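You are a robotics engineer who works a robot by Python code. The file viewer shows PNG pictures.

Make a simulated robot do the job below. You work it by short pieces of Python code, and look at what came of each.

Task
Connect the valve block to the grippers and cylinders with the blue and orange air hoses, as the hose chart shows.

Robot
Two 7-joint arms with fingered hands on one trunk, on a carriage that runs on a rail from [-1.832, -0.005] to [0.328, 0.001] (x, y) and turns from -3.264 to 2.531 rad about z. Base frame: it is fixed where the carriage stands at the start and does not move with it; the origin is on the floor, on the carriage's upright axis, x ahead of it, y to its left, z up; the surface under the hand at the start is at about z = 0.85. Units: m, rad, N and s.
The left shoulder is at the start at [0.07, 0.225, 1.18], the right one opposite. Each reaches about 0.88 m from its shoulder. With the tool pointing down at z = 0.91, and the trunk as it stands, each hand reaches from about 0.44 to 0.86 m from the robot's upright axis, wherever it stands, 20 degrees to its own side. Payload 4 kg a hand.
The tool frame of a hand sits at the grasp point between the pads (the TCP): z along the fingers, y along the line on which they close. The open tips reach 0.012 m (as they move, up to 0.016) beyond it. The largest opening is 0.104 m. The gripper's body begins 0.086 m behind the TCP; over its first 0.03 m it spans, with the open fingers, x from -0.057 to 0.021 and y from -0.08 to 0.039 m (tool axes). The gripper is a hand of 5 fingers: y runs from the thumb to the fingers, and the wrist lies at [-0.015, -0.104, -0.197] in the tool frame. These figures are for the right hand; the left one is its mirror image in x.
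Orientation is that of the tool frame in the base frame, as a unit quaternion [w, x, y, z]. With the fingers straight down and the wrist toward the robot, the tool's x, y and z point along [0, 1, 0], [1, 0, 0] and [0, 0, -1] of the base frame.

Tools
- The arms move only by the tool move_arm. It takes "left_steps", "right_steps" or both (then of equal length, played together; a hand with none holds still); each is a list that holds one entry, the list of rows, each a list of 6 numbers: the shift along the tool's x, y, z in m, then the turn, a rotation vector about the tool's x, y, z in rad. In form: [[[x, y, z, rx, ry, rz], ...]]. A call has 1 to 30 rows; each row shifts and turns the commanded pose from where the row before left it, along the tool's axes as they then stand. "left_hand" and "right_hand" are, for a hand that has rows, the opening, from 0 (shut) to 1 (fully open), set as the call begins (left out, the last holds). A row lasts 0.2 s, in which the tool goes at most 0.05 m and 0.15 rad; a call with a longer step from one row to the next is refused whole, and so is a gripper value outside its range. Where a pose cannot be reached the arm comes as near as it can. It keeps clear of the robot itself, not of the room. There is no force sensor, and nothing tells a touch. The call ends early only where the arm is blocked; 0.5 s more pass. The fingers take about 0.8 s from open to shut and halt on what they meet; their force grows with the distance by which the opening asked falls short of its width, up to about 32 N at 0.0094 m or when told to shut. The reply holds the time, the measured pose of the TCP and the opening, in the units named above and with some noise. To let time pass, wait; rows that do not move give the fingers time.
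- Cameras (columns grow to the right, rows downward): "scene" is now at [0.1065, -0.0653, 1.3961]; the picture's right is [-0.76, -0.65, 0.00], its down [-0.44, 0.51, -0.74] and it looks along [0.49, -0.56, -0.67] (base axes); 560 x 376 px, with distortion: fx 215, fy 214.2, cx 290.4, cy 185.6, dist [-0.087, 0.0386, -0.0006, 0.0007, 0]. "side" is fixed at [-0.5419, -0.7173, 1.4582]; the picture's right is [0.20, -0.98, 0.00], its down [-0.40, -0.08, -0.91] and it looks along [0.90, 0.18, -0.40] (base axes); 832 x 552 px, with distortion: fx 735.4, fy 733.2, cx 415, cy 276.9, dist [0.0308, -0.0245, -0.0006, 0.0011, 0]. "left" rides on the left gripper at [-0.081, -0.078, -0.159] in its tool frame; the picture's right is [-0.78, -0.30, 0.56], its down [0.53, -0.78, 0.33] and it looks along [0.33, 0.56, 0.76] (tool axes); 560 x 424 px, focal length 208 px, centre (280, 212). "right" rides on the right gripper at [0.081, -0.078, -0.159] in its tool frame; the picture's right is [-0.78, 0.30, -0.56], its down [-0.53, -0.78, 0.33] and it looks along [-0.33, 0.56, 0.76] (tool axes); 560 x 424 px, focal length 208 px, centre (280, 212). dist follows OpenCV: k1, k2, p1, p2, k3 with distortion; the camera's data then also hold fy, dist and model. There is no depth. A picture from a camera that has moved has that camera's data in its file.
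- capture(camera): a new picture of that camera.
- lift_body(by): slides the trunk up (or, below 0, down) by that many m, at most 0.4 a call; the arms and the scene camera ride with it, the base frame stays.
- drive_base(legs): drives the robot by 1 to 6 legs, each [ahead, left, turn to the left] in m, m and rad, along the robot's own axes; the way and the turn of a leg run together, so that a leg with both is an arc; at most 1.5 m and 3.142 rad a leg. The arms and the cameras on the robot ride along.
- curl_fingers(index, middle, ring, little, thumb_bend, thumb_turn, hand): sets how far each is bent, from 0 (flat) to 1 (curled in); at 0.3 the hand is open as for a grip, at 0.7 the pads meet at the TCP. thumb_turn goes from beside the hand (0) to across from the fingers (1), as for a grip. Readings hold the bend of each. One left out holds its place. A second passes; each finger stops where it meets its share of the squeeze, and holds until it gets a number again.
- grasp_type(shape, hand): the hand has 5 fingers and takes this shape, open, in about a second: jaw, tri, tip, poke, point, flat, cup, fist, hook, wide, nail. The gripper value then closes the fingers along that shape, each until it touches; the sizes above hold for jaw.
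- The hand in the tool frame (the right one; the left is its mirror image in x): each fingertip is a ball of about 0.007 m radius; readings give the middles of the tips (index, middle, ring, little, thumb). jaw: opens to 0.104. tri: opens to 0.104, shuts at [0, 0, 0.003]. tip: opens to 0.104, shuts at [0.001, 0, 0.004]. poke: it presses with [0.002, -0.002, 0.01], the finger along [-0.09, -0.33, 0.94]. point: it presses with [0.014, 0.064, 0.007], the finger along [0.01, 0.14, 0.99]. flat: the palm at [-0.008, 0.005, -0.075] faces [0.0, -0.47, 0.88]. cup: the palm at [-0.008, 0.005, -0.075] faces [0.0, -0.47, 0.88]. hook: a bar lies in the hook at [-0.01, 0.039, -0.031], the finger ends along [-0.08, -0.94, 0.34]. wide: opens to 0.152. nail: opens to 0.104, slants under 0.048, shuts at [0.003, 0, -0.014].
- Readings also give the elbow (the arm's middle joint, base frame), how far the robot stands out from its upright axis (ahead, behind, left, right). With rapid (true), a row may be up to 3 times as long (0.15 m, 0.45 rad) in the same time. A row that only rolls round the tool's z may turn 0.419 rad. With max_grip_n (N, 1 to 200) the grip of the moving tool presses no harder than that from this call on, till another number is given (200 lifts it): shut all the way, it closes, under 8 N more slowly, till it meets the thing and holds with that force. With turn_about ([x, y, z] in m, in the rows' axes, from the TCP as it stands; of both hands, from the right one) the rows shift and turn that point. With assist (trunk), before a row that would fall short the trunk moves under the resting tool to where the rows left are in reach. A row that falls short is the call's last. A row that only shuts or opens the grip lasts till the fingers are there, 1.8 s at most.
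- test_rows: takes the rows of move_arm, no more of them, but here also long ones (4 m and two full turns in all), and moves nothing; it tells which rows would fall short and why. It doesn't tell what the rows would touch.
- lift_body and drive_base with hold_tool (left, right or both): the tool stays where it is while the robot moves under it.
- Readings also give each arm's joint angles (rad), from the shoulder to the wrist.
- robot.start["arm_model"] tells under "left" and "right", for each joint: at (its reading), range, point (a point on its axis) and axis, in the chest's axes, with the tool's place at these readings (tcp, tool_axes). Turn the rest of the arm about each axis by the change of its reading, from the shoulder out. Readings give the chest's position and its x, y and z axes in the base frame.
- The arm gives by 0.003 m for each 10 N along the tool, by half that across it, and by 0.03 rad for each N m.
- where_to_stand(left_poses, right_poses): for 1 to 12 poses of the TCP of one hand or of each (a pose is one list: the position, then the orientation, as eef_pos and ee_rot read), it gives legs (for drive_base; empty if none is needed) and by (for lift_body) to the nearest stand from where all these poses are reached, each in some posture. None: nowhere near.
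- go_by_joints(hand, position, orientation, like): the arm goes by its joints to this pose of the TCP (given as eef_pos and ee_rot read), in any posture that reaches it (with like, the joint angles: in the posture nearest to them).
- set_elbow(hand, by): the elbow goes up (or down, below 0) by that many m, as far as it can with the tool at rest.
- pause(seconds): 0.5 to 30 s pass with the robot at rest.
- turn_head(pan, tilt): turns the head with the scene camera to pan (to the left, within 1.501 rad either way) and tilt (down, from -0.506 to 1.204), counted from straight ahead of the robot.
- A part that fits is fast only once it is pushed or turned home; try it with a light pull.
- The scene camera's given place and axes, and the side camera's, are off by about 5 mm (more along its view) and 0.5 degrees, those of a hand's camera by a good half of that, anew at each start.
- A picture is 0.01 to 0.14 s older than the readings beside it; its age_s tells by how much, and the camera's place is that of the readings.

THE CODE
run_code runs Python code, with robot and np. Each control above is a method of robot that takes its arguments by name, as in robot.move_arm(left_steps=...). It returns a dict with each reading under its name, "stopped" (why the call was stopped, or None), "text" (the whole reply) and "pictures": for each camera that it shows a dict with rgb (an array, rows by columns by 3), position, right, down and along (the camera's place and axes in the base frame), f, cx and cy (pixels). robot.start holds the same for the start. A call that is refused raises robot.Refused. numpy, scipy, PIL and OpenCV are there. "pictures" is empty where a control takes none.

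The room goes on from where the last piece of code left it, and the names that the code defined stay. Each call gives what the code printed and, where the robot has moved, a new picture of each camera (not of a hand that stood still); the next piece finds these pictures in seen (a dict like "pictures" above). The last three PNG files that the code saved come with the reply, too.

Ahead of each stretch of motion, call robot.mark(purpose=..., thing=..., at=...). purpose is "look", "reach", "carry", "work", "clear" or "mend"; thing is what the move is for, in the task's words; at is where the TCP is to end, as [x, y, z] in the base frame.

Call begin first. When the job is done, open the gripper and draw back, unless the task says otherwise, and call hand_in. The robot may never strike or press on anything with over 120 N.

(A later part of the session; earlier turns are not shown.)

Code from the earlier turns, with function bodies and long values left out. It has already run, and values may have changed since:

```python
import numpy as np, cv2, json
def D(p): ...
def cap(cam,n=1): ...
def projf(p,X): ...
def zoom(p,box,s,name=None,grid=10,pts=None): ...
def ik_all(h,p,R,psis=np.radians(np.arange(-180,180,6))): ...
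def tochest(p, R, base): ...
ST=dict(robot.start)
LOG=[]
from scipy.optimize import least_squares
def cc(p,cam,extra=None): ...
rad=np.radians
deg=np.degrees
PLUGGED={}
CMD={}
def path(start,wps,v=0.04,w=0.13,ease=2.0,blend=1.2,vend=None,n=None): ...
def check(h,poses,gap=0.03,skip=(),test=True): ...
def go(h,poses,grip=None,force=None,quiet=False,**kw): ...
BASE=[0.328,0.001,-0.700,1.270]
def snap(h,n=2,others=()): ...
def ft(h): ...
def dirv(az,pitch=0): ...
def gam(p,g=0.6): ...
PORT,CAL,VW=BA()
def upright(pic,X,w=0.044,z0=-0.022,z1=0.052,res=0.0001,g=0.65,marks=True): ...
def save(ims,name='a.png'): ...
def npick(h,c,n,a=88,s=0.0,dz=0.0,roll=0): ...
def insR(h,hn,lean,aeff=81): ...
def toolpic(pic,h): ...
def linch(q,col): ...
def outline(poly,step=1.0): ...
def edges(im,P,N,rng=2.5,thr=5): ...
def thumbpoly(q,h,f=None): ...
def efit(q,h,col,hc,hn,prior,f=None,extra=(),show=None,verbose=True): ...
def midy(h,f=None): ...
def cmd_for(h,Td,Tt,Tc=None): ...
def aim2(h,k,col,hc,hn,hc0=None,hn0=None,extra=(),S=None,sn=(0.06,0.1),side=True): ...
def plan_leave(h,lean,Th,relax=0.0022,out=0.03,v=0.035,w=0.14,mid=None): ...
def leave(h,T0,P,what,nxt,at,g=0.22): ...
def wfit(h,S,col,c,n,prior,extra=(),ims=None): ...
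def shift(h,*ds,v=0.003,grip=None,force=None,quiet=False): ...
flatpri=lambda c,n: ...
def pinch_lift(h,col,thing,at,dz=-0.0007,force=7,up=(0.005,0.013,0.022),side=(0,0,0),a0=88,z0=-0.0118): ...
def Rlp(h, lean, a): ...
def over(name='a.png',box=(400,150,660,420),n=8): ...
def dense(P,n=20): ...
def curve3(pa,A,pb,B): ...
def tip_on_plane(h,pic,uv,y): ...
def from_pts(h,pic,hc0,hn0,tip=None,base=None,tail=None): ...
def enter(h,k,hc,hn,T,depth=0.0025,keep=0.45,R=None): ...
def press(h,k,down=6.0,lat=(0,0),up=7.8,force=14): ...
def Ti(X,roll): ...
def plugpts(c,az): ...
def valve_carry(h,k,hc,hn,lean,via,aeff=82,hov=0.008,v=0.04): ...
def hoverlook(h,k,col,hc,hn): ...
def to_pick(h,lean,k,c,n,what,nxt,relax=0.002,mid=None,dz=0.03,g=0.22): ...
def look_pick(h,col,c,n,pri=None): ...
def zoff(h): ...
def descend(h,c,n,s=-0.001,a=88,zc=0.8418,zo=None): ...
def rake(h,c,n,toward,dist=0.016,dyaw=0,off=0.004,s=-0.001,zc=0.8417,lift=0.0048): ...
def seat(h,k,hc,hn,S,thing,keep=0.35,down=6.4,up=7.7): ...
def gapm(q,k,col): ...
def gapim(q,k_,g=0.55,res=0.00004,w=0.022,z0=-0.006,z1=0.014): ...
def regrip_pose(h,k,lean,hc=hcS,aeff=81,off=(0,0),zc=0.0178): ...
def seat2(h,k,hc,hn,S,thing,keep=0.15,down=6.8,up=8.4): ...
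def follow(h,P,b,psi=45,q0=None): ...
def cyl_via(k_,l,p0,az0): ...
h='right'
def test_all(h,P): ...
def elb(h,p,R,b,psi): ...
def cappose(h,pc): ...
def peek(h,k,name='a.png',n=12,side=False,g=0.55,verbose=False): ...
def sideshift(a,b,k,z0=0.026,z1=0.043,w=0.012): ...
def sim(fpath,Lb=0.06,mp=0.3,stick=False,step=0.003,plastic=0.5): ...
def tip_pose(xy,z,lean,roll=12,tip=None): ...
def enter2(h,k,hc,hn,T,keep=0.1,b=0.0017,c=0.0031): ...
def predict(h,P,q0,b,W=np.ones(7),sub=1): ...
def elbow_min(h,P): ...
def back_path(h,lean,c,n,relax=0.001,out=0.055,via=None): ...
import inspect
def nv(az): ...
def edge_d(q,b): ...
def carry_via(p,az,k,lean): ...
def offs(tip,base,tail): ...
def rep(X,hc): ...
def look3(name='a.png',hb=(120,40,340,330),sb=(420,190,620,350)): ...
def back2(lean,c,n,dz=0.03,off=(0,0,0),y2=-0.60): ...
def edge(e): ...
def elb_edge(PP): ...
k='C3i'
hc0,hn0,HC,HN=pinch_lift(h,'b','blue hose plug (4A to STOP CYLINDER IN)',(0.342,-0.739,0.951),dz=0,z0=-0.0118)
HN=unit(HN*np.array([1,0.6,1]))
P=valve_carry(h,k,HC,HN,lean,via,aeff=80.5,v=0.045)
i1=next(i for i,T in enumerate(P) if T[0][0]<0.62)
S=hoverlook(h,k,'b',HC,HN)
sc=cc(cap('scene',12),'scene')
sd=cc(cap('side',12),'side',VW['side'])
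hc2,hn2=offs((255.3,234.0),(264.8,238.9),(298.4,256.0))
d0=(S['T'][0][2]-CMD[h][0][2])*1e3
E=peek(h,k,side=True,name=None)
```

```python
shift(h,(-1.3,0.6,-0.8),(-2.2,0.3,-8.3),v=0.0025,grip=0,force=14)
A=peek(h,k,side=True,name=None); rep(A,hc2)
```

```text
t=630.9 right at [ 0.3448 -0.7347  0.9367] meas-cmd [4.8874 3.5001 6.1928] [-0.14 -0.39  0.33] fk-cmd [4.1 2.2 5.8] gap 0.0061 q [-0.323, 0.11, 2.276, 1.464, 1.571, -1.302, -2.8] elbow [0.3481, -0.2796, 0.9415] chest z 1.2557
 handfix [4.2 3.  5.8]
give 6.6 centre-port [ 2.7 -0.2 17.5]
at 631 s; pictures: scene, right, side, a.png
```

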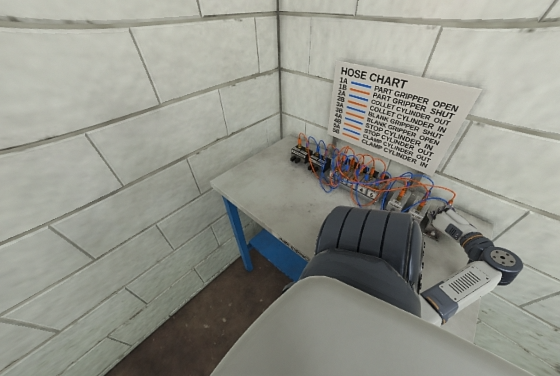

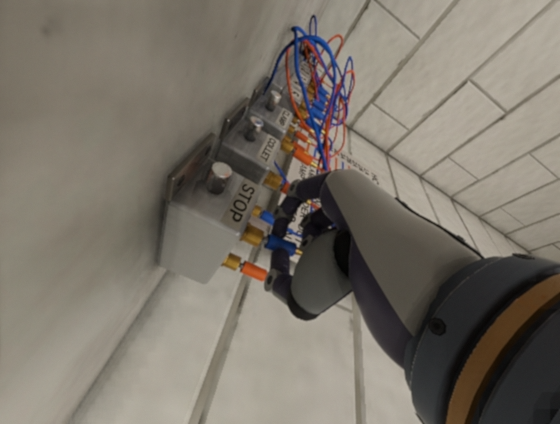

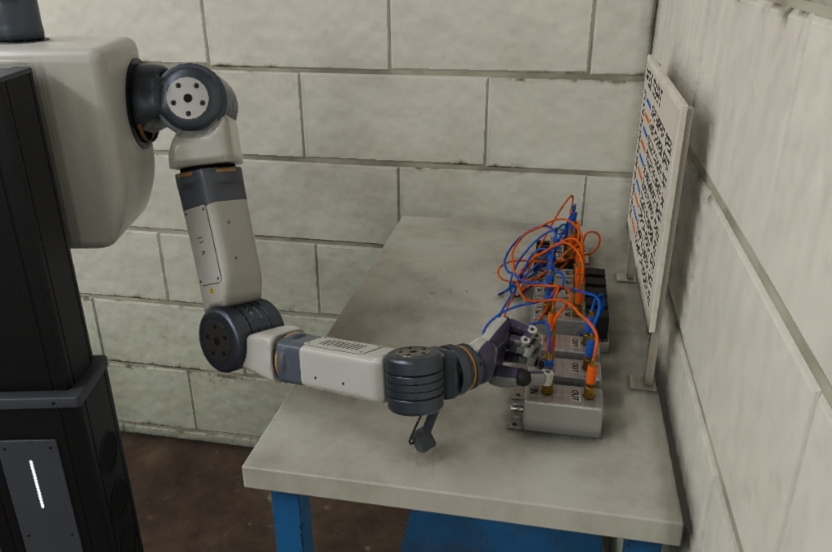

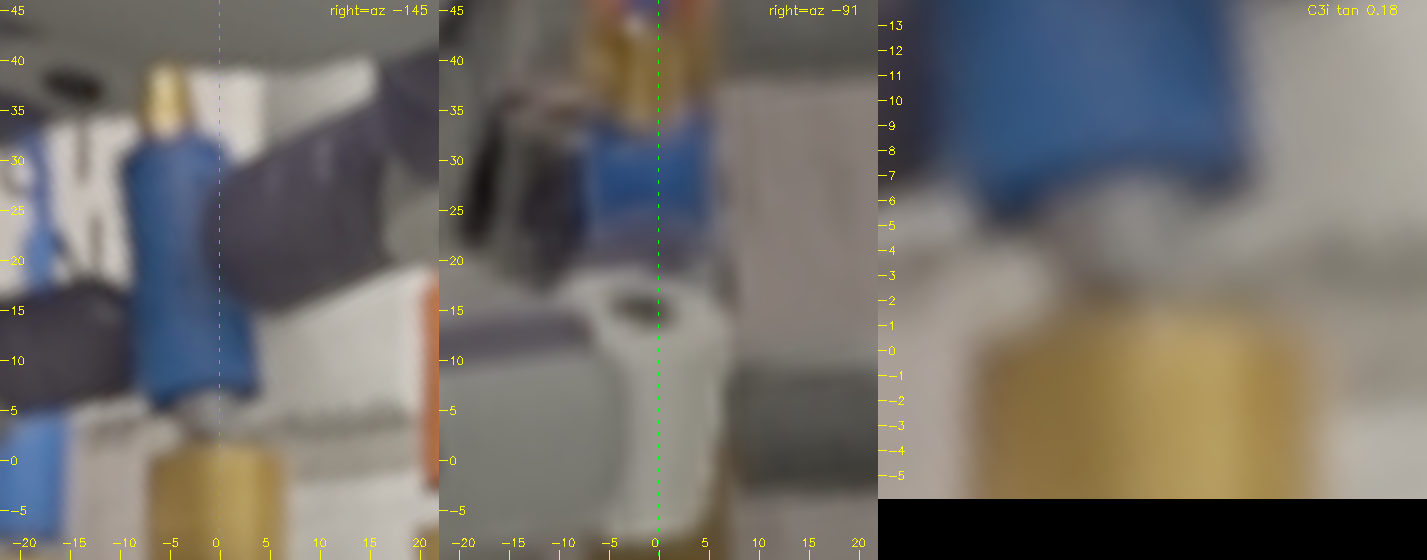

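```python
ft(h); q=toolpic(A['q'],h) if False else None
Sx=snap(h,16); q=toolpic(Sx[h],h)
save([zoom(gam(q,.55),(240,205,320,280),10,grid=5),upright(Sx['side'],PORT[k],w=0.06,z0=-0.015,z1=0.060)],'b.png')
for l in LOG[-14:]: print(l['t'],np.round(np.array(l['right_fingertips'])[[0,4]]*1e3,1).tolist(),l['right_finger_gap'])
```

```text
tips idx [  8.6   9.7 -13. ] mid [ -8.5  -2.4 -58.7] thumb [  1.1 -11.1 -16. ] bend [0.74, 1.0, 1.0, 1.0, 0.5, 1.0]
606.6 [[4.7, 9.8, -14.0], [1.7, -11.8, -14.3]] 0.007
607.9 [[2.4, 10.3, -13.9], [1.8, -11.5, -15.4]] 0.0076
609.1 [[2.4, 10.3, -13.9], [2.4, -12.4, -14.8]] 0.0076
610.7 [[2.0, 19.0, -13.9], [1.8, -18.6, -14.2]] 0.0233
612.8 [[2.0, 19.0, -13.9], [2.7, -19.1, -14.4]] 0.0227
613.6 [[2.0, 19.0, -13.9], [2.7, -19.1, -14.4]] 0.0227
617.7 [[2.0, 19.0, -13.9], [2.7, -19.1, -14.4]] 0.0227
618.8 [[2.2, 18.2, -14.4], [2.7, -19.1, -14.4]] 0.0228
620.2 [[3.8, 10.3, -14.0], [3.7, -12.5, -15.2]] 0.0099
621.3 [[3.8, 10.3, -14.0], [2.6, -12.9, -15.2]] 0.008
625.0 [[3.1, 10.6, -14.1], [3.3, -13.4, -15.9]] 0.0076
628.2 [[3.7, 9.1, -14.1], [1.5, -13.1, -15.5]] 0.0072
629.4 [[3.7, 9.1, -14.1], [1.5, -13.1, -15.5]] 0.0072
630.9 [[8.6, 9.7, -13.0], [1.1, -11.1, -16.0]] 0.0061
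at 631 s; pictures: b.png
```

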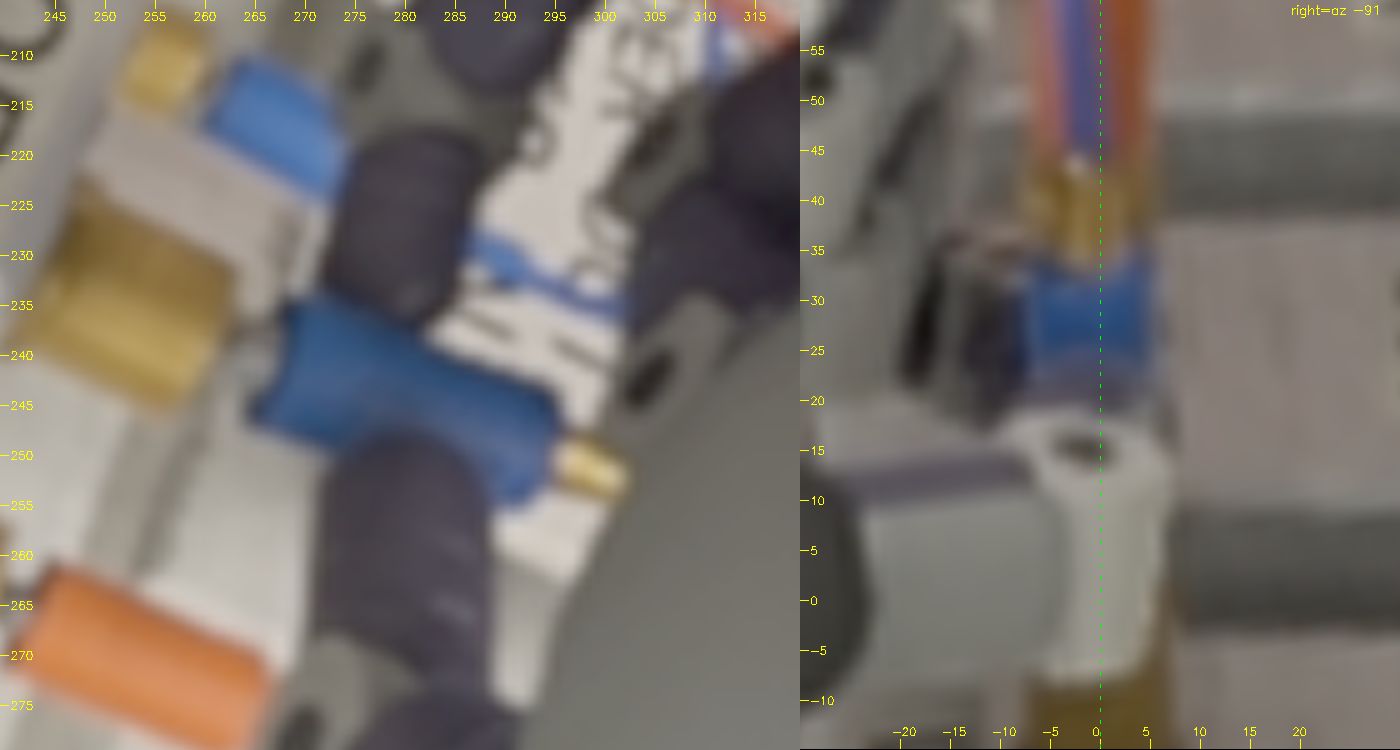

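```python
robot.mark(purpose='mend',thing='tilted blue plug in STOP CYLINDER IN',at=[0.338,-0.739,0.934])
shift(h,(-4.0,-1.0,1.0),v=0.002,grip=0,force=9); ft(h)
A2=peek(h,k,side=True,name=None); rep(A2,hc2)
```

```text
t=632.1 right at [ 0.3395 -0.7376  0.9349] meas-cmd [3.5874 1.6001 3.3928] [ 0.08 -0.25  0.22] fk-cmd [3.9 2.  3.9] gap 0.0073 q [-0.332, 0.112, 2.279, 1.452, 1.574, -1.307, -2.806] elbow [0.3414, -0.2815, 0.9442] chest z 1.256
 tips idx [  4.   11.2 -13.1] mid [ -8.5  -2.4 -58.7] thumb [  5.4 -10.9 -15.5] bend [0.74, 1.0, 1.0, 1.0, 0.5, 1.0]
 handfix [3.3 2.7 2.7]
give 3.4 centre-port [-2.3 -1.5 15.3]
at 632 s; pictures: scene, right, side, a.png
```

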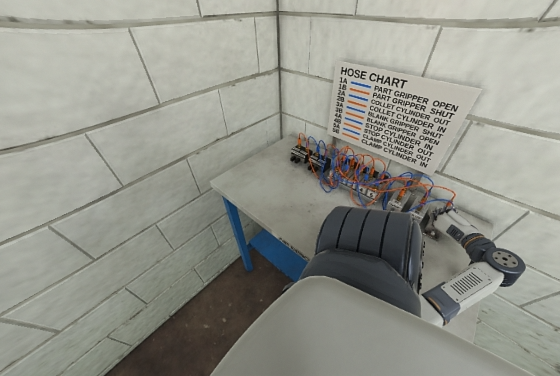

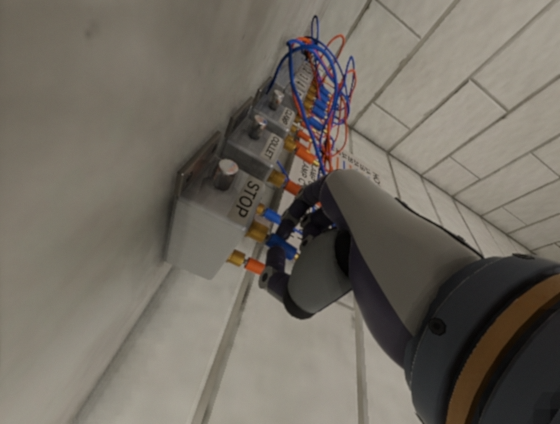

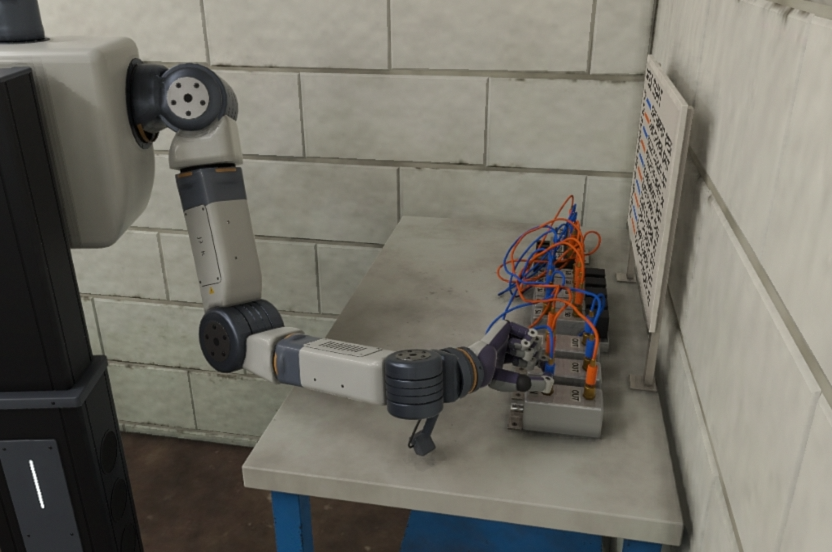

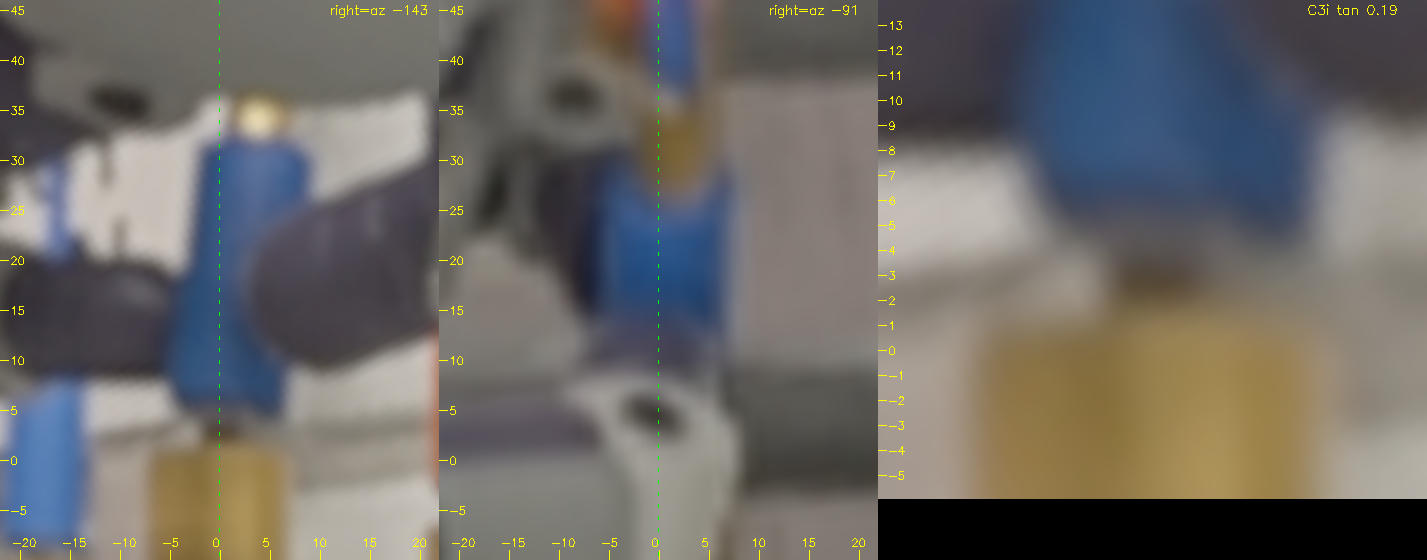

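```python
robot.mark(purpose='work',thing='blue hose plug into STOP CYLINDER IN',at=[0.339,-0.739,0.938])
shift(h,(2.0,0.5,-0.3),v=0.002,grip=0,force=11); ft(h)
A3=peek(h,k,side=True,name=None); rep(A3,hc2); save(A3['ims']+[gapim(A3['q'],k)],'b.png')
shift(h,(0.2,0.2,A3['d'][2]-d0+1.7),v=0.004); ft(h)
B=peek(h,k,side=True,name=None); rep(B,hc2); print(sideshift(A3['side'],B['side'],k))
```

```text
t=632.8 right at [ 0.3397 -0.7376  0.9344] meas-cmd [1.7874 1.1001 3.1928] [ 0.07 -0.12  0.12] fk-cmd [1.5 1.9 3.1] gap 0.0072 q [-0.33, 0.11, 2.278, 1.454, 1.571, -1.304, -2.806] elbow [0.3414, -0.2815, 0.9442] chest z 1.256
 tips idx [  2.6  10.4 -13.9] mid [ -8.5  -2.4 -58.7] thumb [  3.8 -11.3 -15. ] bend [0.74, 1.0, 1.0, 1.0, 0.5, 1.0]
 handfix [1.4 2.6 2. ]
give 2.8 centre-port [-2.2 -1.1 14.4]
t=633.7 right at [ 0.3399 -0.7355  0.9354] meas-cmd [ 1.7874  3.0001 -0.2999] [ 0.3  -0.1   0.12] fk-cmd [ 1.7  1.8 -1. ] gap 0.0072 q [-0.321, 0.115, 2.29, 1.466, 1.555, -1.316, -2.794] elbow [0.346, -0.2841, 0.9423] chest z 1.2548
 tips idx [  2.6  10.4 -13.9] mid [ -8.5  -2.4 -58.7] thumb [  5.2 -12.1 -14.6] bend [0.74, 1.0, 1.0, 1.0, 0.5, 1.0]
 handfix [ 1.6  2.6 -1.3]
give -0.5 centre-port [-1.8 -0.8 15.6]
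(np.float64(0.0), np.float64(0.75), np.float64(3.7))
at 634 s; pictures: scene, side, b.png, a.png
```

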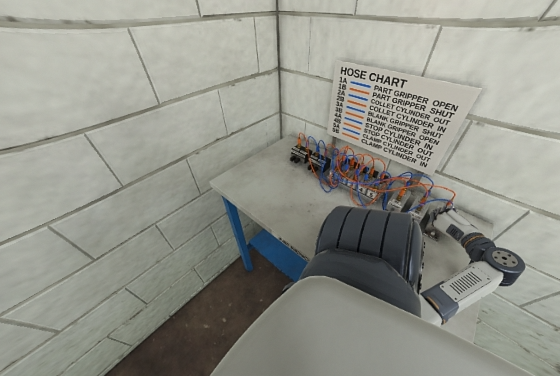

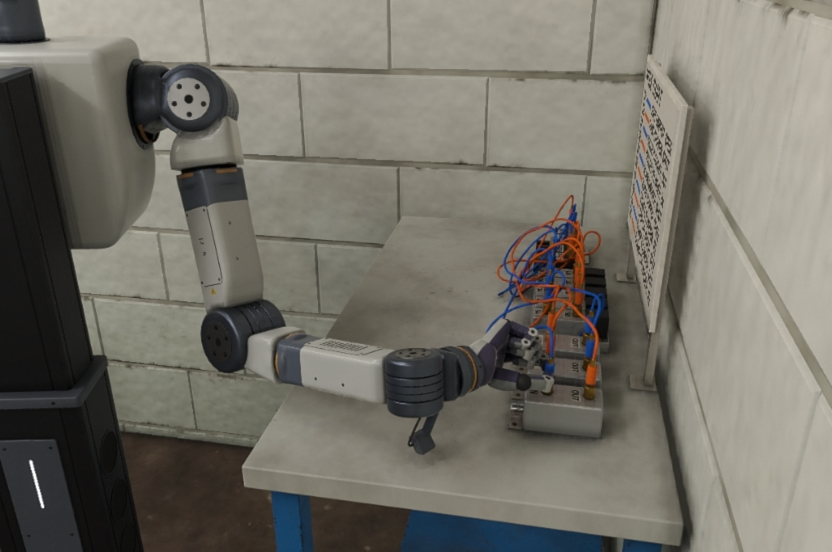

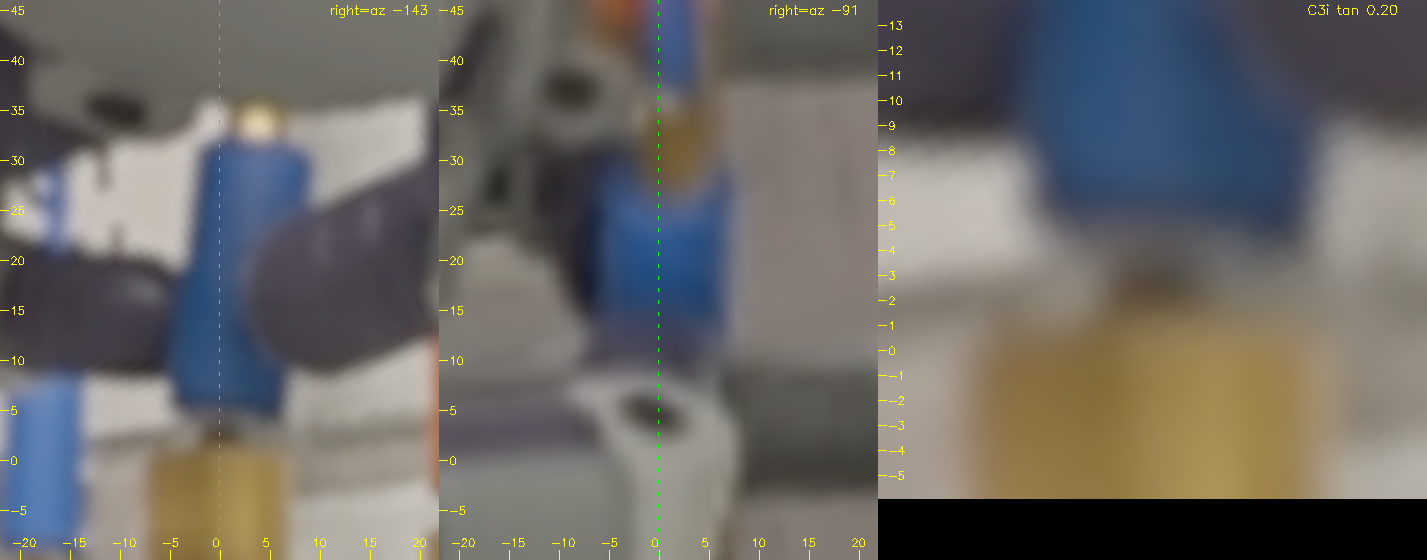

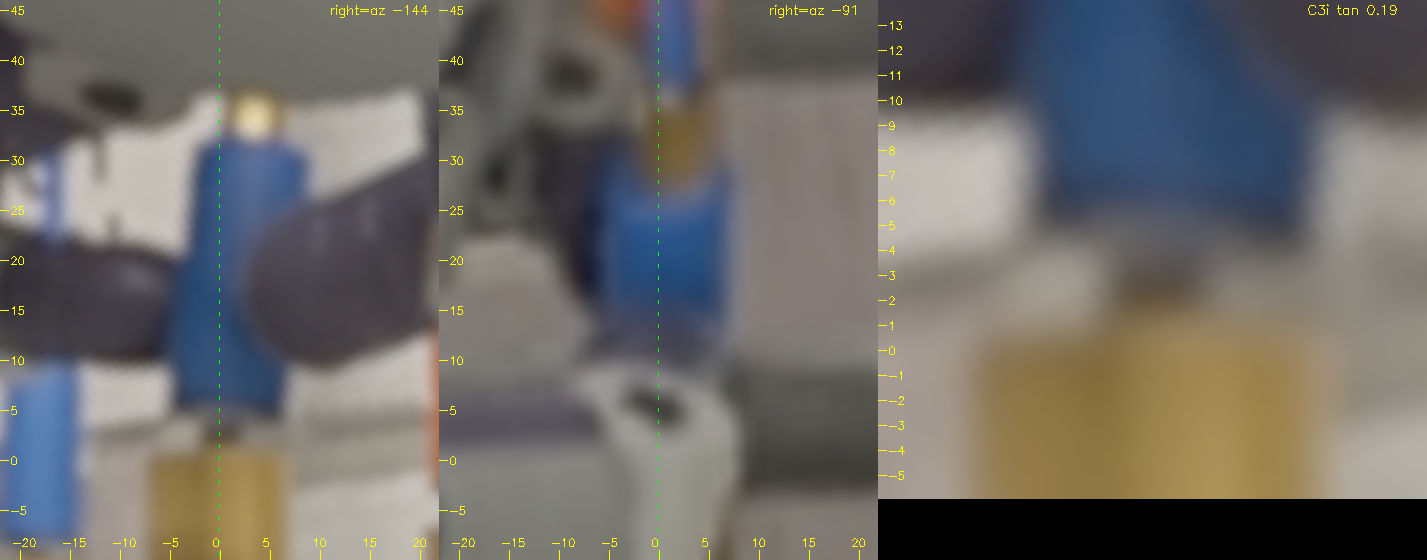

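```python
shift(h,(1.6,0.4,0.6),v=0.002); ft(h)
B2=peek(h,k,side=True,name=None); rep(B2,hc2)
```

```text
t=634.3 right at [ 0.3406 -0.736   0.9362] meas-cmd [ 0.8874  2.1001 -0.0999] [ 0.2  -0.23  0.11] fk-cmd [ 1.2  1.7 -1.5] gap 0.0074 q [-0.318, 0.113, 2.288, 1.471, 1.555, -1.314, -2.794] elbow [0.3488, -0.2809, 0.9434] chest z 1.2549
 tips idx [  2.6  10.4 -13.9] mid [ -8.5  -2.4 -58.7] thumb [  5.2 -12.1 -14.6] bend [0.75, 1.0, 1.0, 1.0, 0.5, 1.0]
 handfix [ 0.7  2.4 -1.6]
give -0.8 centre-port [-1.1 -0.7 15.9]
at 634 s; pictures: scene, side, a.png
```

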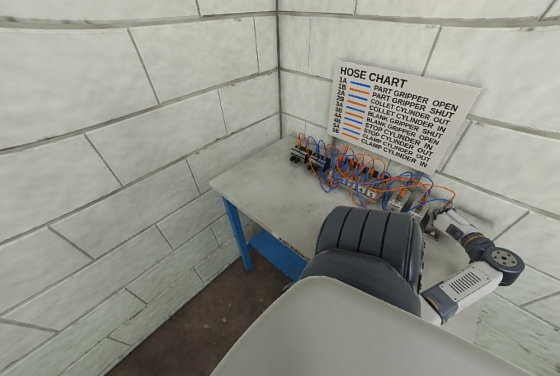

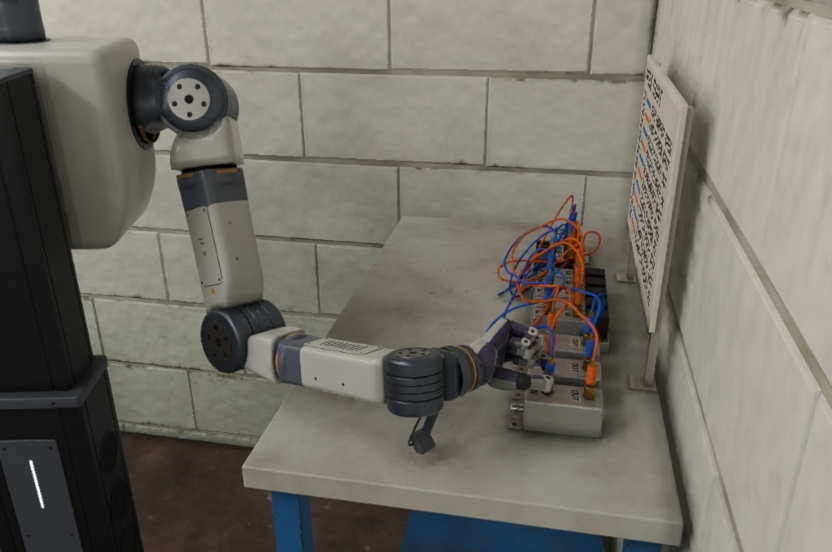

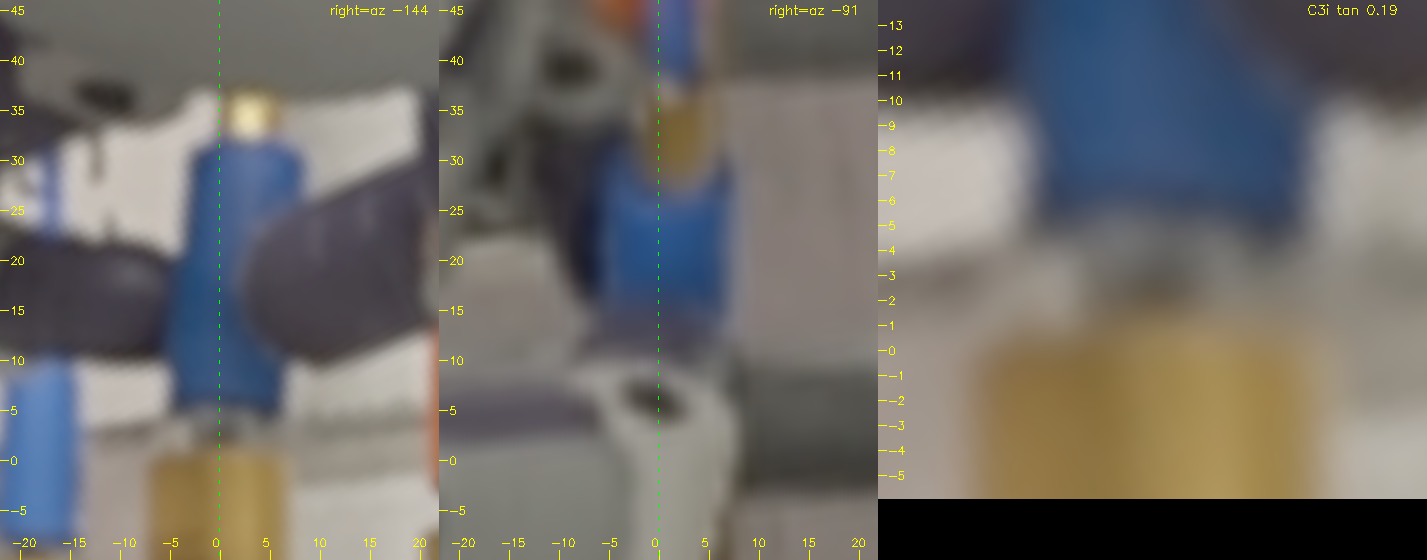

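```python
PLUGGED[k]='b'
p,R=CMD[h]; T0=(p-[0,0,0.0008],R)
robot.mark(purpose='clear',thing='blue hose plug at STOP CYLINDER IN',at=[0.33,-0.665,0.975])
go(h,[T0]*2,grip=0.22)
F=peek(h,k,side=True,name=None,n=24); rep(F,hc2)
save([gapim(F['q'],kk) for kk in('C3o','C2i','C2o','C1i')],'b.png')
```

```text
t=635.5 right at [ 0.3424 -0.7354  0.9367] meas-cmd [2.6874 2.7001 1.2001] [ 0.2  -0.23  0.11] fk-cmd [1.7 1.1 0.6] gap 0.0236 q [-0.319, 0.115, 2.288, 1.471, 1.555, -1.314, -2.793] elbow [0.3465, -0.2807, 0.9414] chest z 1.2549
 handfix [1.7 2.  0.4]
give 1.1 centre-port [-0.1 -1.1 17.1]
at 636 s; pictures: scene, right, side, a.png
```

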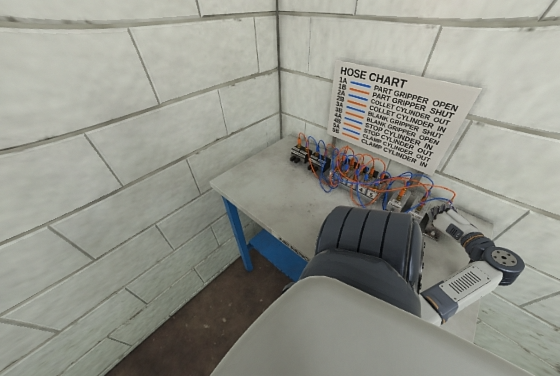

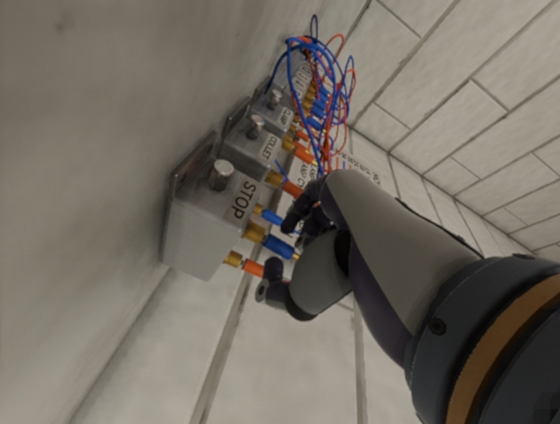

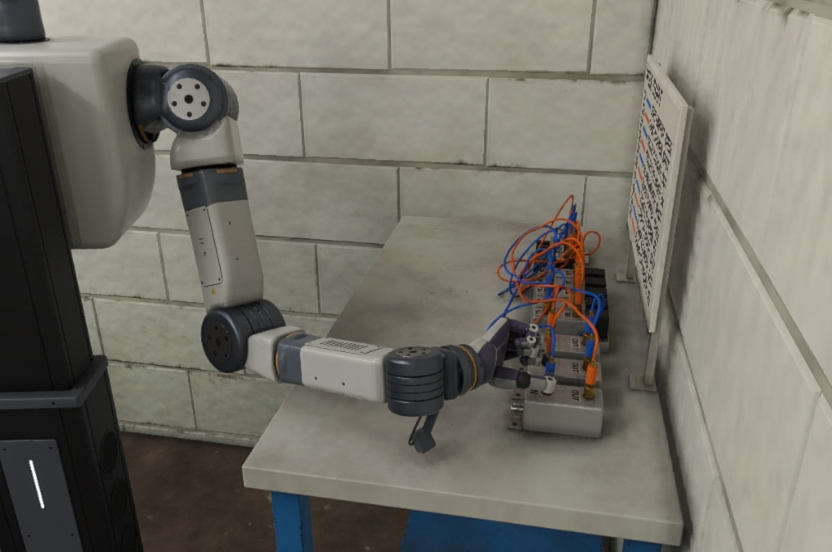

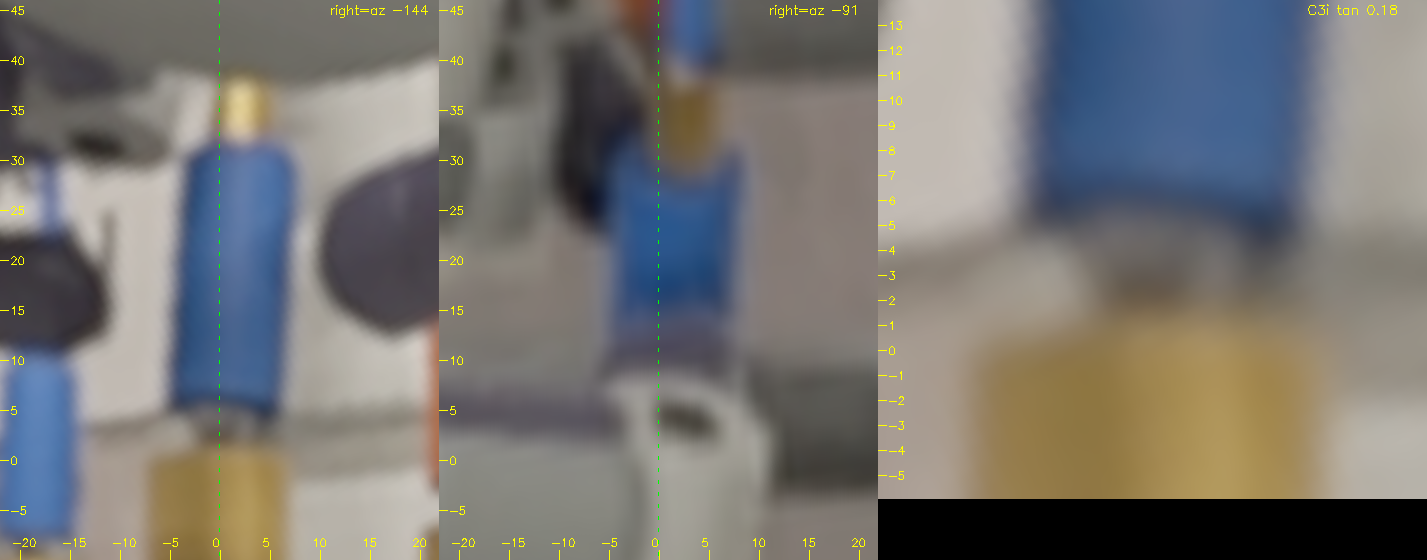

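```python
p0,R=CMD[h]; u=dirv(100)
W=[(p0+0.026*u+[0,0,0.004],R,0.02),(p0+0.07*u+[0,0,0.03],R,0.03),(np.array([0.335,-0.625,1.05]),Rlp(h,90,84))]
P=path(CMD[h],W,v=0.04,w=0.12); check(h,P,0.022,skip=(k,)); print(elb_edge(P))
go(h,P)
sd=cc(cap('side',20),'side',VW['side']); sc=cc(cap('scene',20),'scene'); S=snap(h,16)
save([zoom(gam(sd,.8),(450,190,630,420),5,grid=20),zoom(gam(sc,.8),(285,125,470,245),6,grid=20)],'b.png')
save([zoom(gam(S[h],.7),(130,0,400,300),4,grid=20)],'c.png')
```

```text
8 rows; clearance [((0.0113, 'table', 'cam'), 0), ((0.0142, 'table', 'cam'), 1), ((0.0227, 'table', 'cam'), 2)]
every row is in reach
right fingertips at the last pose, as now bent (base frame): [[0.356, -0.61, 1.05], [0.333, -0.576, 1.065], [0.33, -0.57, 1.081], [0.329, -0.565, 1.093], [0.317, -0.609, 1.049]]
0.11411420784219618
t=637.5 right at [ 0.3381 -0.6233  1.0511] meas-cmd [3.1 1.7 1.1] [0.19 0.11 0.01] fk-cmd [2.  2.  0.1] gap 0.0236 q [-0.087, -0.019, 2.531, 2.129, 1.436, -1.424, -2.435] elbow [0.4069, -0.2168, 0.9175] chest z 1.2549
at 638 s; pictures: scene, right, side, c.png
```

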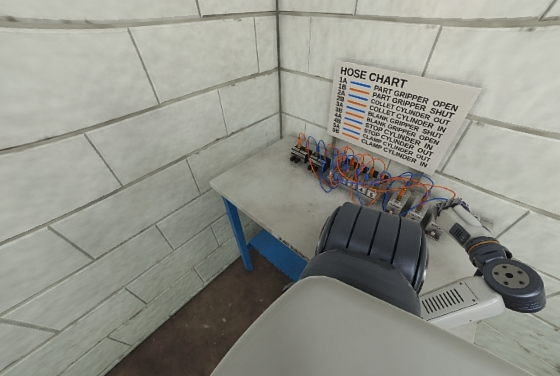

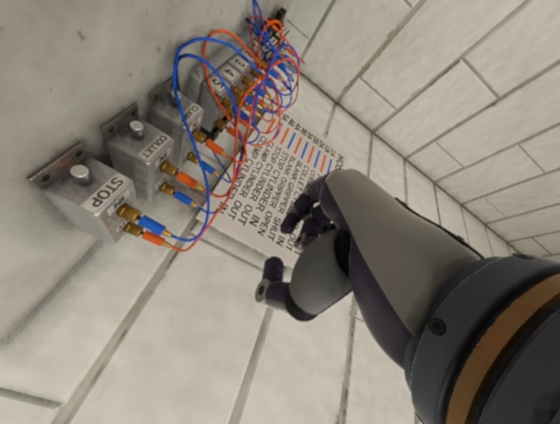

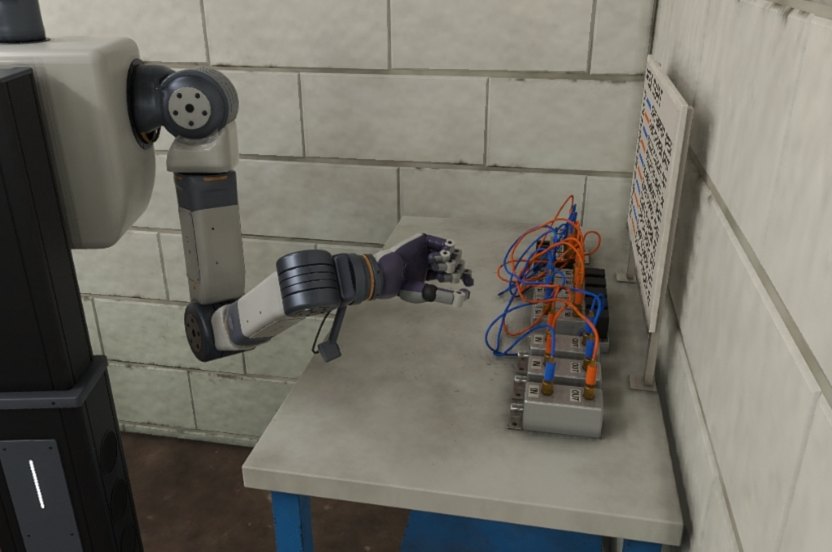

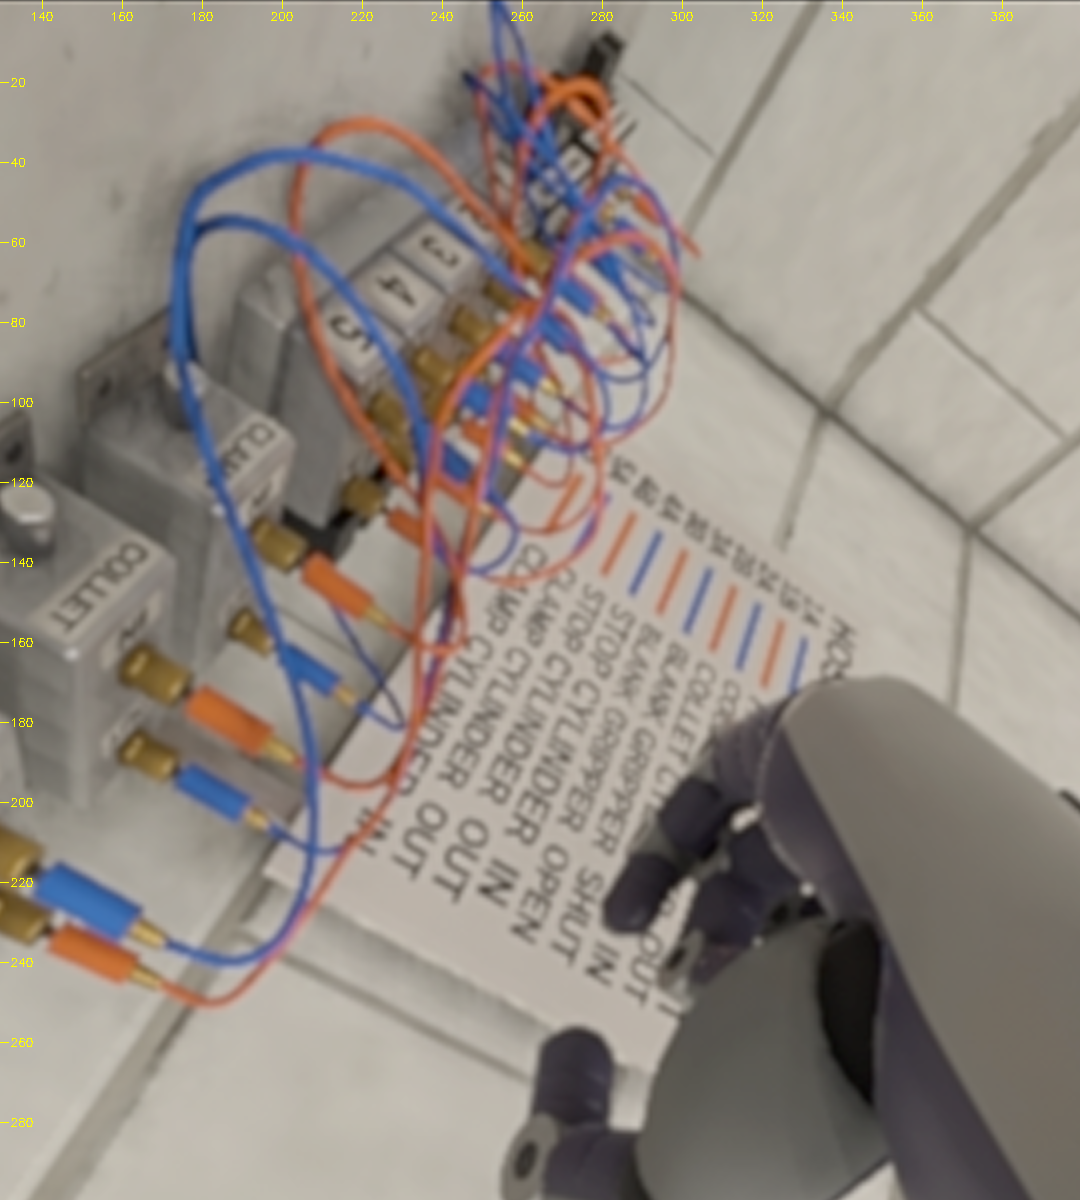

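```python
CAMT=np.array([0.081,-0.078,-0.159])
VP=[f'{i}{r}' for i in range(1,6) for r in 'AB']; GP=['G1a','G1b','G2a','G2b']
print({g:PORT[g].round(4).tolist() for g in GP})
q0=toolpic(S[h],h)
def lookpose(xc,yc,zc,lean,pitch):
    R=Rlp(h,lean,pitch); return (np.array([xc,yc,zc])-R@CAMT,R)
def vis(T,keys):
    C=T[0]+T[1]@CAMT; out=[]
    for kk in keys:
        X=PORT[kk]+[0,0,0.003]; Xt=T[1].T@(X-T[0]); uv=projf(q0,[Xt,T[1].T@(X+[0,0,0.001]-T[0])])
        if not(8<uv[0,0]<552 and 8<uv[0,1]<416): continue
        d=(X-C)[:2]; L=np.linalg.norm(d); d/=L; occ=False
        for k2 in PORT:
            if k2==kk: continue
            e=(PORT[k2]-C)[:2]; s=e@d
            if 0<s<L and abs(d[0]*e[1]-d[1]*e[0])<0.0115: occ=True
        if not occ: out.append(f"{kk}:{1/np.linalg.norm(uv[1]-uv[0]):.2f}")
    return out
for lean,pitch in ((75,100),(75,108),(90,104)):
    for xc in (0.54,0.60,0.66,0.72,0.78,0.86):
        T=lookpose(xc,-0.535,0.945,lean,pitch)
        so=[x for x in ik_all(h,*tochest(*T,BASE),psis=rad(np.arange(0,100,3.))) if x[0][3]>0.2 and x[0][5]<0]
        print(lean,pitch,xc,'tcp',T[0].round(3),'psi',(round(deg(so[0][2])),round(deg(so[-1][2])),'q7',so[len(so)//2][0][6].round(2)) if so else None,vis(T,VP+GP))
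```

```text
{'G1a': [0.992, -0.753, 0.9172], 'G1b': [0.948, -0.7532, 0.9171], 'G2a': [0.8871, -0.7533, 0.9172], 'G2b': [0.843, -0.7533, 0.9172]}
75 100 0.54 tcp [ 0.578 -0.693  1.052] psi (0, 84, 'q7', np.float64(-0.35)) ['1A:0.82', '2A:0.77', '3A:0.71', '3B:0.88', '4A:0.65', '4B:0.81', '5A:0.58', 'G2b:1.06']
75 100 0.6 tcp [ 0.638 -0.693  1.052] psi (0, 99, 'q7', np.float64(-0.13)) ['1A:0.75', '2A:0.69', '2B:0.86', '3A:0.62', '3B:0.79', '4A:0.55', '5A:0.47', 'G2a:1.04', 'G2b:0.99']
75 100 0.66 tcp [ 0.698 -0.693  1.052] psi (0, 99, 'q7', np.float64(-0.04)) ['1A:0.66', '1B:0.83', '2A:0.59', '3A:0.52', '4A:0.44', '5B:0.52', 'G1b:1.04', 'G2a:0.97', 'G2b:0.91']
75 100 0.72 tcp [ 0.758 -0.693  1.052] psi (0, 99, 'q7', np.float64(-0.16)) ['1A:0.57', '2A:0.49', '3A:0.41', 'G1a:1.02', 'G1b:0.97', 'G2a:0.89', 'G2b:0.82']
75 100 0.78 tcp [ 0.818 -0.693  1.052] psi (0, 99, 'q7', np.float64(-0.19)) ['1A:0.46', '2B:0.54', 'G1a:0.95', 'G1b:0.89', 'G2a:0.80', 'G2b:0.73']
75 100 0.86 tcp [ 0.898 -0.693  1.052] psi (0, 99, 'q7', np.float64(-0.11)) ['G1a:0.84', 'G1b:0.77', 'G2a:0.67', 'G2b:0.59']
75 108 0.54 tcp [ 0.583 -0.677  1.071] psi (0, 99, 'q7', np.float64(-0.18)) ['2A:0.67', '3A:0.61', '3B:0.76', '4A:0.55', '4B:0.69', '5A:0.48']
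75 108 0.6 tcp [ 0.643 -0.677  1.071] psi (0, 99, 'q7', np.float64(-0.11)) ['1A:0.65', '2A:0.59', '2B:0.73', '3A:0.52', '3B:0.66', '4A:0.45', '5A:0.37', 'G2b:0.87']
75 108 0.66 tcp [ 0.703 -0.677  1.071] psi (0, 99, 'q7', np.float64(-0.06)) ['1A:0.56', '1B:0.71', '2A:0.49', '3A:0.42', 'G2a:0.85', 'G2b:0.79']
75 108 0.72 tcp [ 0.763 -0.677  1.071] psi (0, 99, 'q7', np.float64(-0.2)) ['1A:0.47', '2A:0.39', 'G1b:0.85', 'G2a:0.77', 'G2b:0.71']
75 108 0.78 tcp [ 0.823 -0.677  1.071] psi (0, 99, 'q7', np.float64(-0.18)) ['G1a:0.83', 'G1b:0.77', 'G2a:0.68', 'G2b:0.61']
75 108 0.86 tcp [ 0.903 -0.677  1.071] psi (0, 99, 'q7', np.float64(-0.13)) ['G1a:0.72', 'G1b:0.65', 'G2a:0.55', 'G2b:0.47']
90 104 0.54 tcp [ 0.618 -0.67   1.062] psi (0, 84, 'q7', np.float64(-0.36)) ['1A:0.87', '2A:0.77', '3A:0.67', '3B:0.80', '4A:0.57', '4B:0.69', '5A:0.46', 'G1a:1.47', 'G1b:1.38', 'G2a:1.25', 'G2b:1.16']
90 104 0.6 tcp [ 0.678 -0.67   1.062] psi (0, 99, 'q7', np.float64(-0.08)) ['1A:0.74', '2A:0.63', '2B:0.76', '3A:0.53', '3B:0.65', '4A:0.41', 'G1a:1.35', 'G1b:1.25', 'G2a:1.12', 'G2b:1.03']
90 104 0.66 tcp [ 0.738 -0.67   1.062] psi (0, 99, 'q7', np.float64(0.03)) ['1A:0.60', '1B:0.72', '2A:0.49', 'G1a:1.22', 'G1b:1.12', 'G2a:0.99', 'G2b:0.89']
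90 104 0.72 tcp [ 0.798 -0.67   1.062] psi (0, 99, 'q7', np.float64(-0.08)) ['1A:0.45', 'G1a:1.09', 'G1b:0.99', 'G2a:0.85', 'G2b:0.75']
90 104 0.78 tcp [ 0.858 -0.67   1.062] psi (0, 99, 'q7', np.float64(-0.16)) ['G1a:0.96', 'G1b:0.85', 'G2a:0.71', 'G2b:0.60']
90 104 0.86 tcp [ 0.938 -0.67   1.062] psi (0, 99, 'q7', np.float64(-0.07)) ['G1a:0.77', 'G1b:0.66', 'G2a:0.50']
at 638 s; pictures: none, as the robot has not moved
```

```python
def trial(lean,pitch,zc=0.95,yc=-0.53):
    Ts=[lookpose(xc,yc,zc,lean,pitch) for xc in (0.54,0.60,0.66,0.82)]
    PP=path(CMD[h],[(np.array([0.45,-0.655,1.07]),Rlp(h,0.5*(90+lean),0.5*(84+pitch)))]+Ts,v=0.045)
    o=predict(h,PP,ST[h+'_joint angles'],BASE)
    print(lean,pitch,Ts[0][0].round(3),'none',sum(x is None for x in o),[(x[1].round(2).tolist(),x[0][[2,6]].round(2).tolist()) for x in o[::3] if x is not None]); print('edge',elb_edge(PP)); print(test_all(h,PP)); return Ts
for lp in ((75,100),(75,95)): Ts=trial(*lp)
```

```text
75 100 [ 0.578 -0.688  1.057] none 0 [([0.41, -0.22, 0.92], [2.51, -2.44]), ([0.53, -0.2, 0.92], [2.2, -2.58]), ([0.62, -0.17, 0.96], [1.87, -2.94]), ([0.65, -0.16, 0.98], [1.59, -2.99]), ([0.68, -0.18, 1.0], [1.39, -2.93])]
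edge 0.14536380821498276
every row is in reach
right fingertips at the last pose, as now bent (base frame): [[0.882, -0.678, 1.052], [0.869, -0.639, 1.057], [0.869, -0.627, 1.072], [0.869, -0.619, 1.081], [0.845, -0.668, 1.051]]
75 95 [ 0.576 -0.696  1.045] none 0 [([0.41, -0.22, 0.92], [2.51, -2.44]), ([0.53, -0.21, 0.92], [2.19, -2.51]), ([0.62, -0.18, 0.96], [1.87, -2.79]), ([0.67, -0.16, 1.0], [1.66, -2.94]), ([0.7, -0.17, 1.03], [1.48, -2.99])]
edge 0.14501989424847112
every row is in reach
right fingertips at the last pose, as now bent (base frame): [[0.88, -0.687, 1.041], [0.867, -0.648, 1.049], [0.866, -0.637, 1.064], [0.866, -0.63, 1.075], [0.843, -0.676, 1.04]]
at 638 s; pictures: scene, side
```

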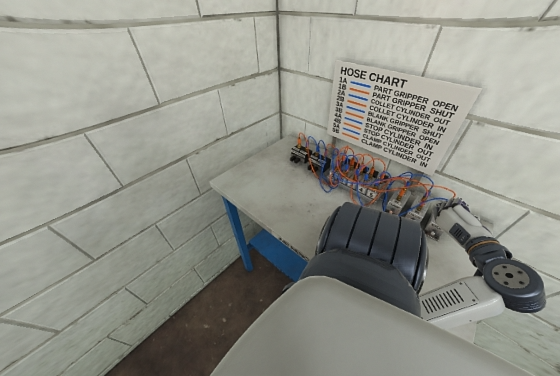

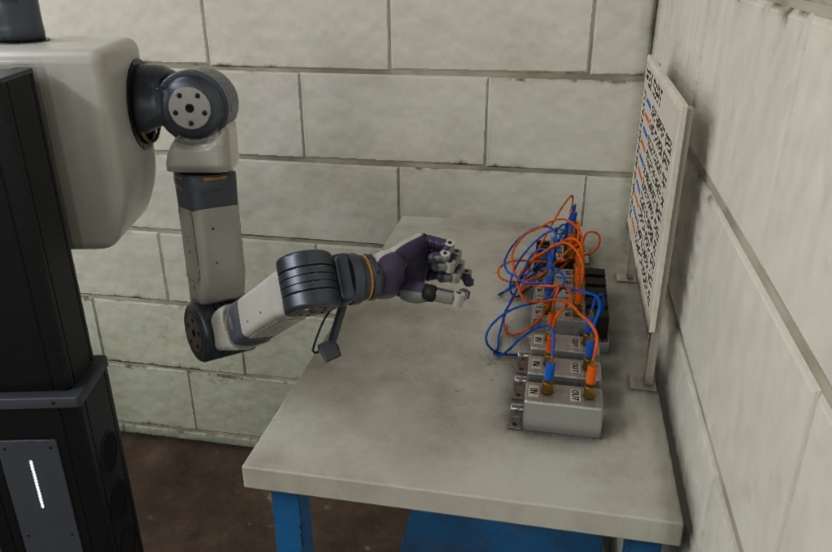

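```python
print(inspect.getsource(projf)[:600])
def ray_x(pic,uv,x):
    s=least_squares(lambda a:projf(pic,np.array([x,a[0],a[1]]))[0]-np.array(uv),[-0.7,1.0]); return np.r_[x,s.x].round(3)
for uv,xs in(((560,219),(0.70,0.74)),((545,226),(0.70,0.76)),((525,235),(0.70,0.76)),((510,250),(0.70,0.76)),((499,270),(0.70,0.78)),((572,196),(0.97,0.99)),((486,340),(0.50,0.58))):
    print(uv,[ray_x(sd,uv,x).tolist() for x in xs])
save([zoom(gam(sd,.8),(450,190,630,420),5,grid=20),zoom(gam(sc,.8),(285,125,470,245),6,grid=20)],'a.png')
```

```text
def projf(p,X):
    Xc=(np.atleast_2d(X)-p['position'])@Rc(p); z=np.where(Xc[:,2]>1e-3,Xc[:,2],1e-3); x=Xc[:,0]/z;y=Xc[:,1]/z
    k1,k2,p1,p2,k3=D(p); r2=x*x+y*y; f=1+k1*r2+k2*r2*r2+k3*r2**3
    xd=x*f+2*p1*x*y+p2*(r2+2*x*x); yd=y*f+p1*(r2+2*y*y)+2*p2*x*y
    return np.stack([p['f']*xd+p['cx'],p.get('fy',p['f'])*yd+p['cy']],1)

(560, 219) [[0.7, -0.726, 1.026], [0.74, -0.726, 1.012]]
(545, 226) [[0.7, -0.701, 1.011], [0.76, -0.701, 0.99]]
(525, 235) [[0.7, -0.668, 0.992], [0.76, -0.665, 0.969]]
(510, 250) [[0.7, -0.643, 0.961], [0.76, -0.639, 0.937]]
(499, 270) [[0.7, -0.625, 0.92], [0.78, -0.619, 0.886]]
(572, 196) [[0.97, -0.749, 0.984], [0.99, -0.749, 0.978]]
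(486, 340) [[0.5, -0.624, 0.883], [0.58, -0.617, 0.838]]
at 638 s; pictures: none, as the robot has not moved
```

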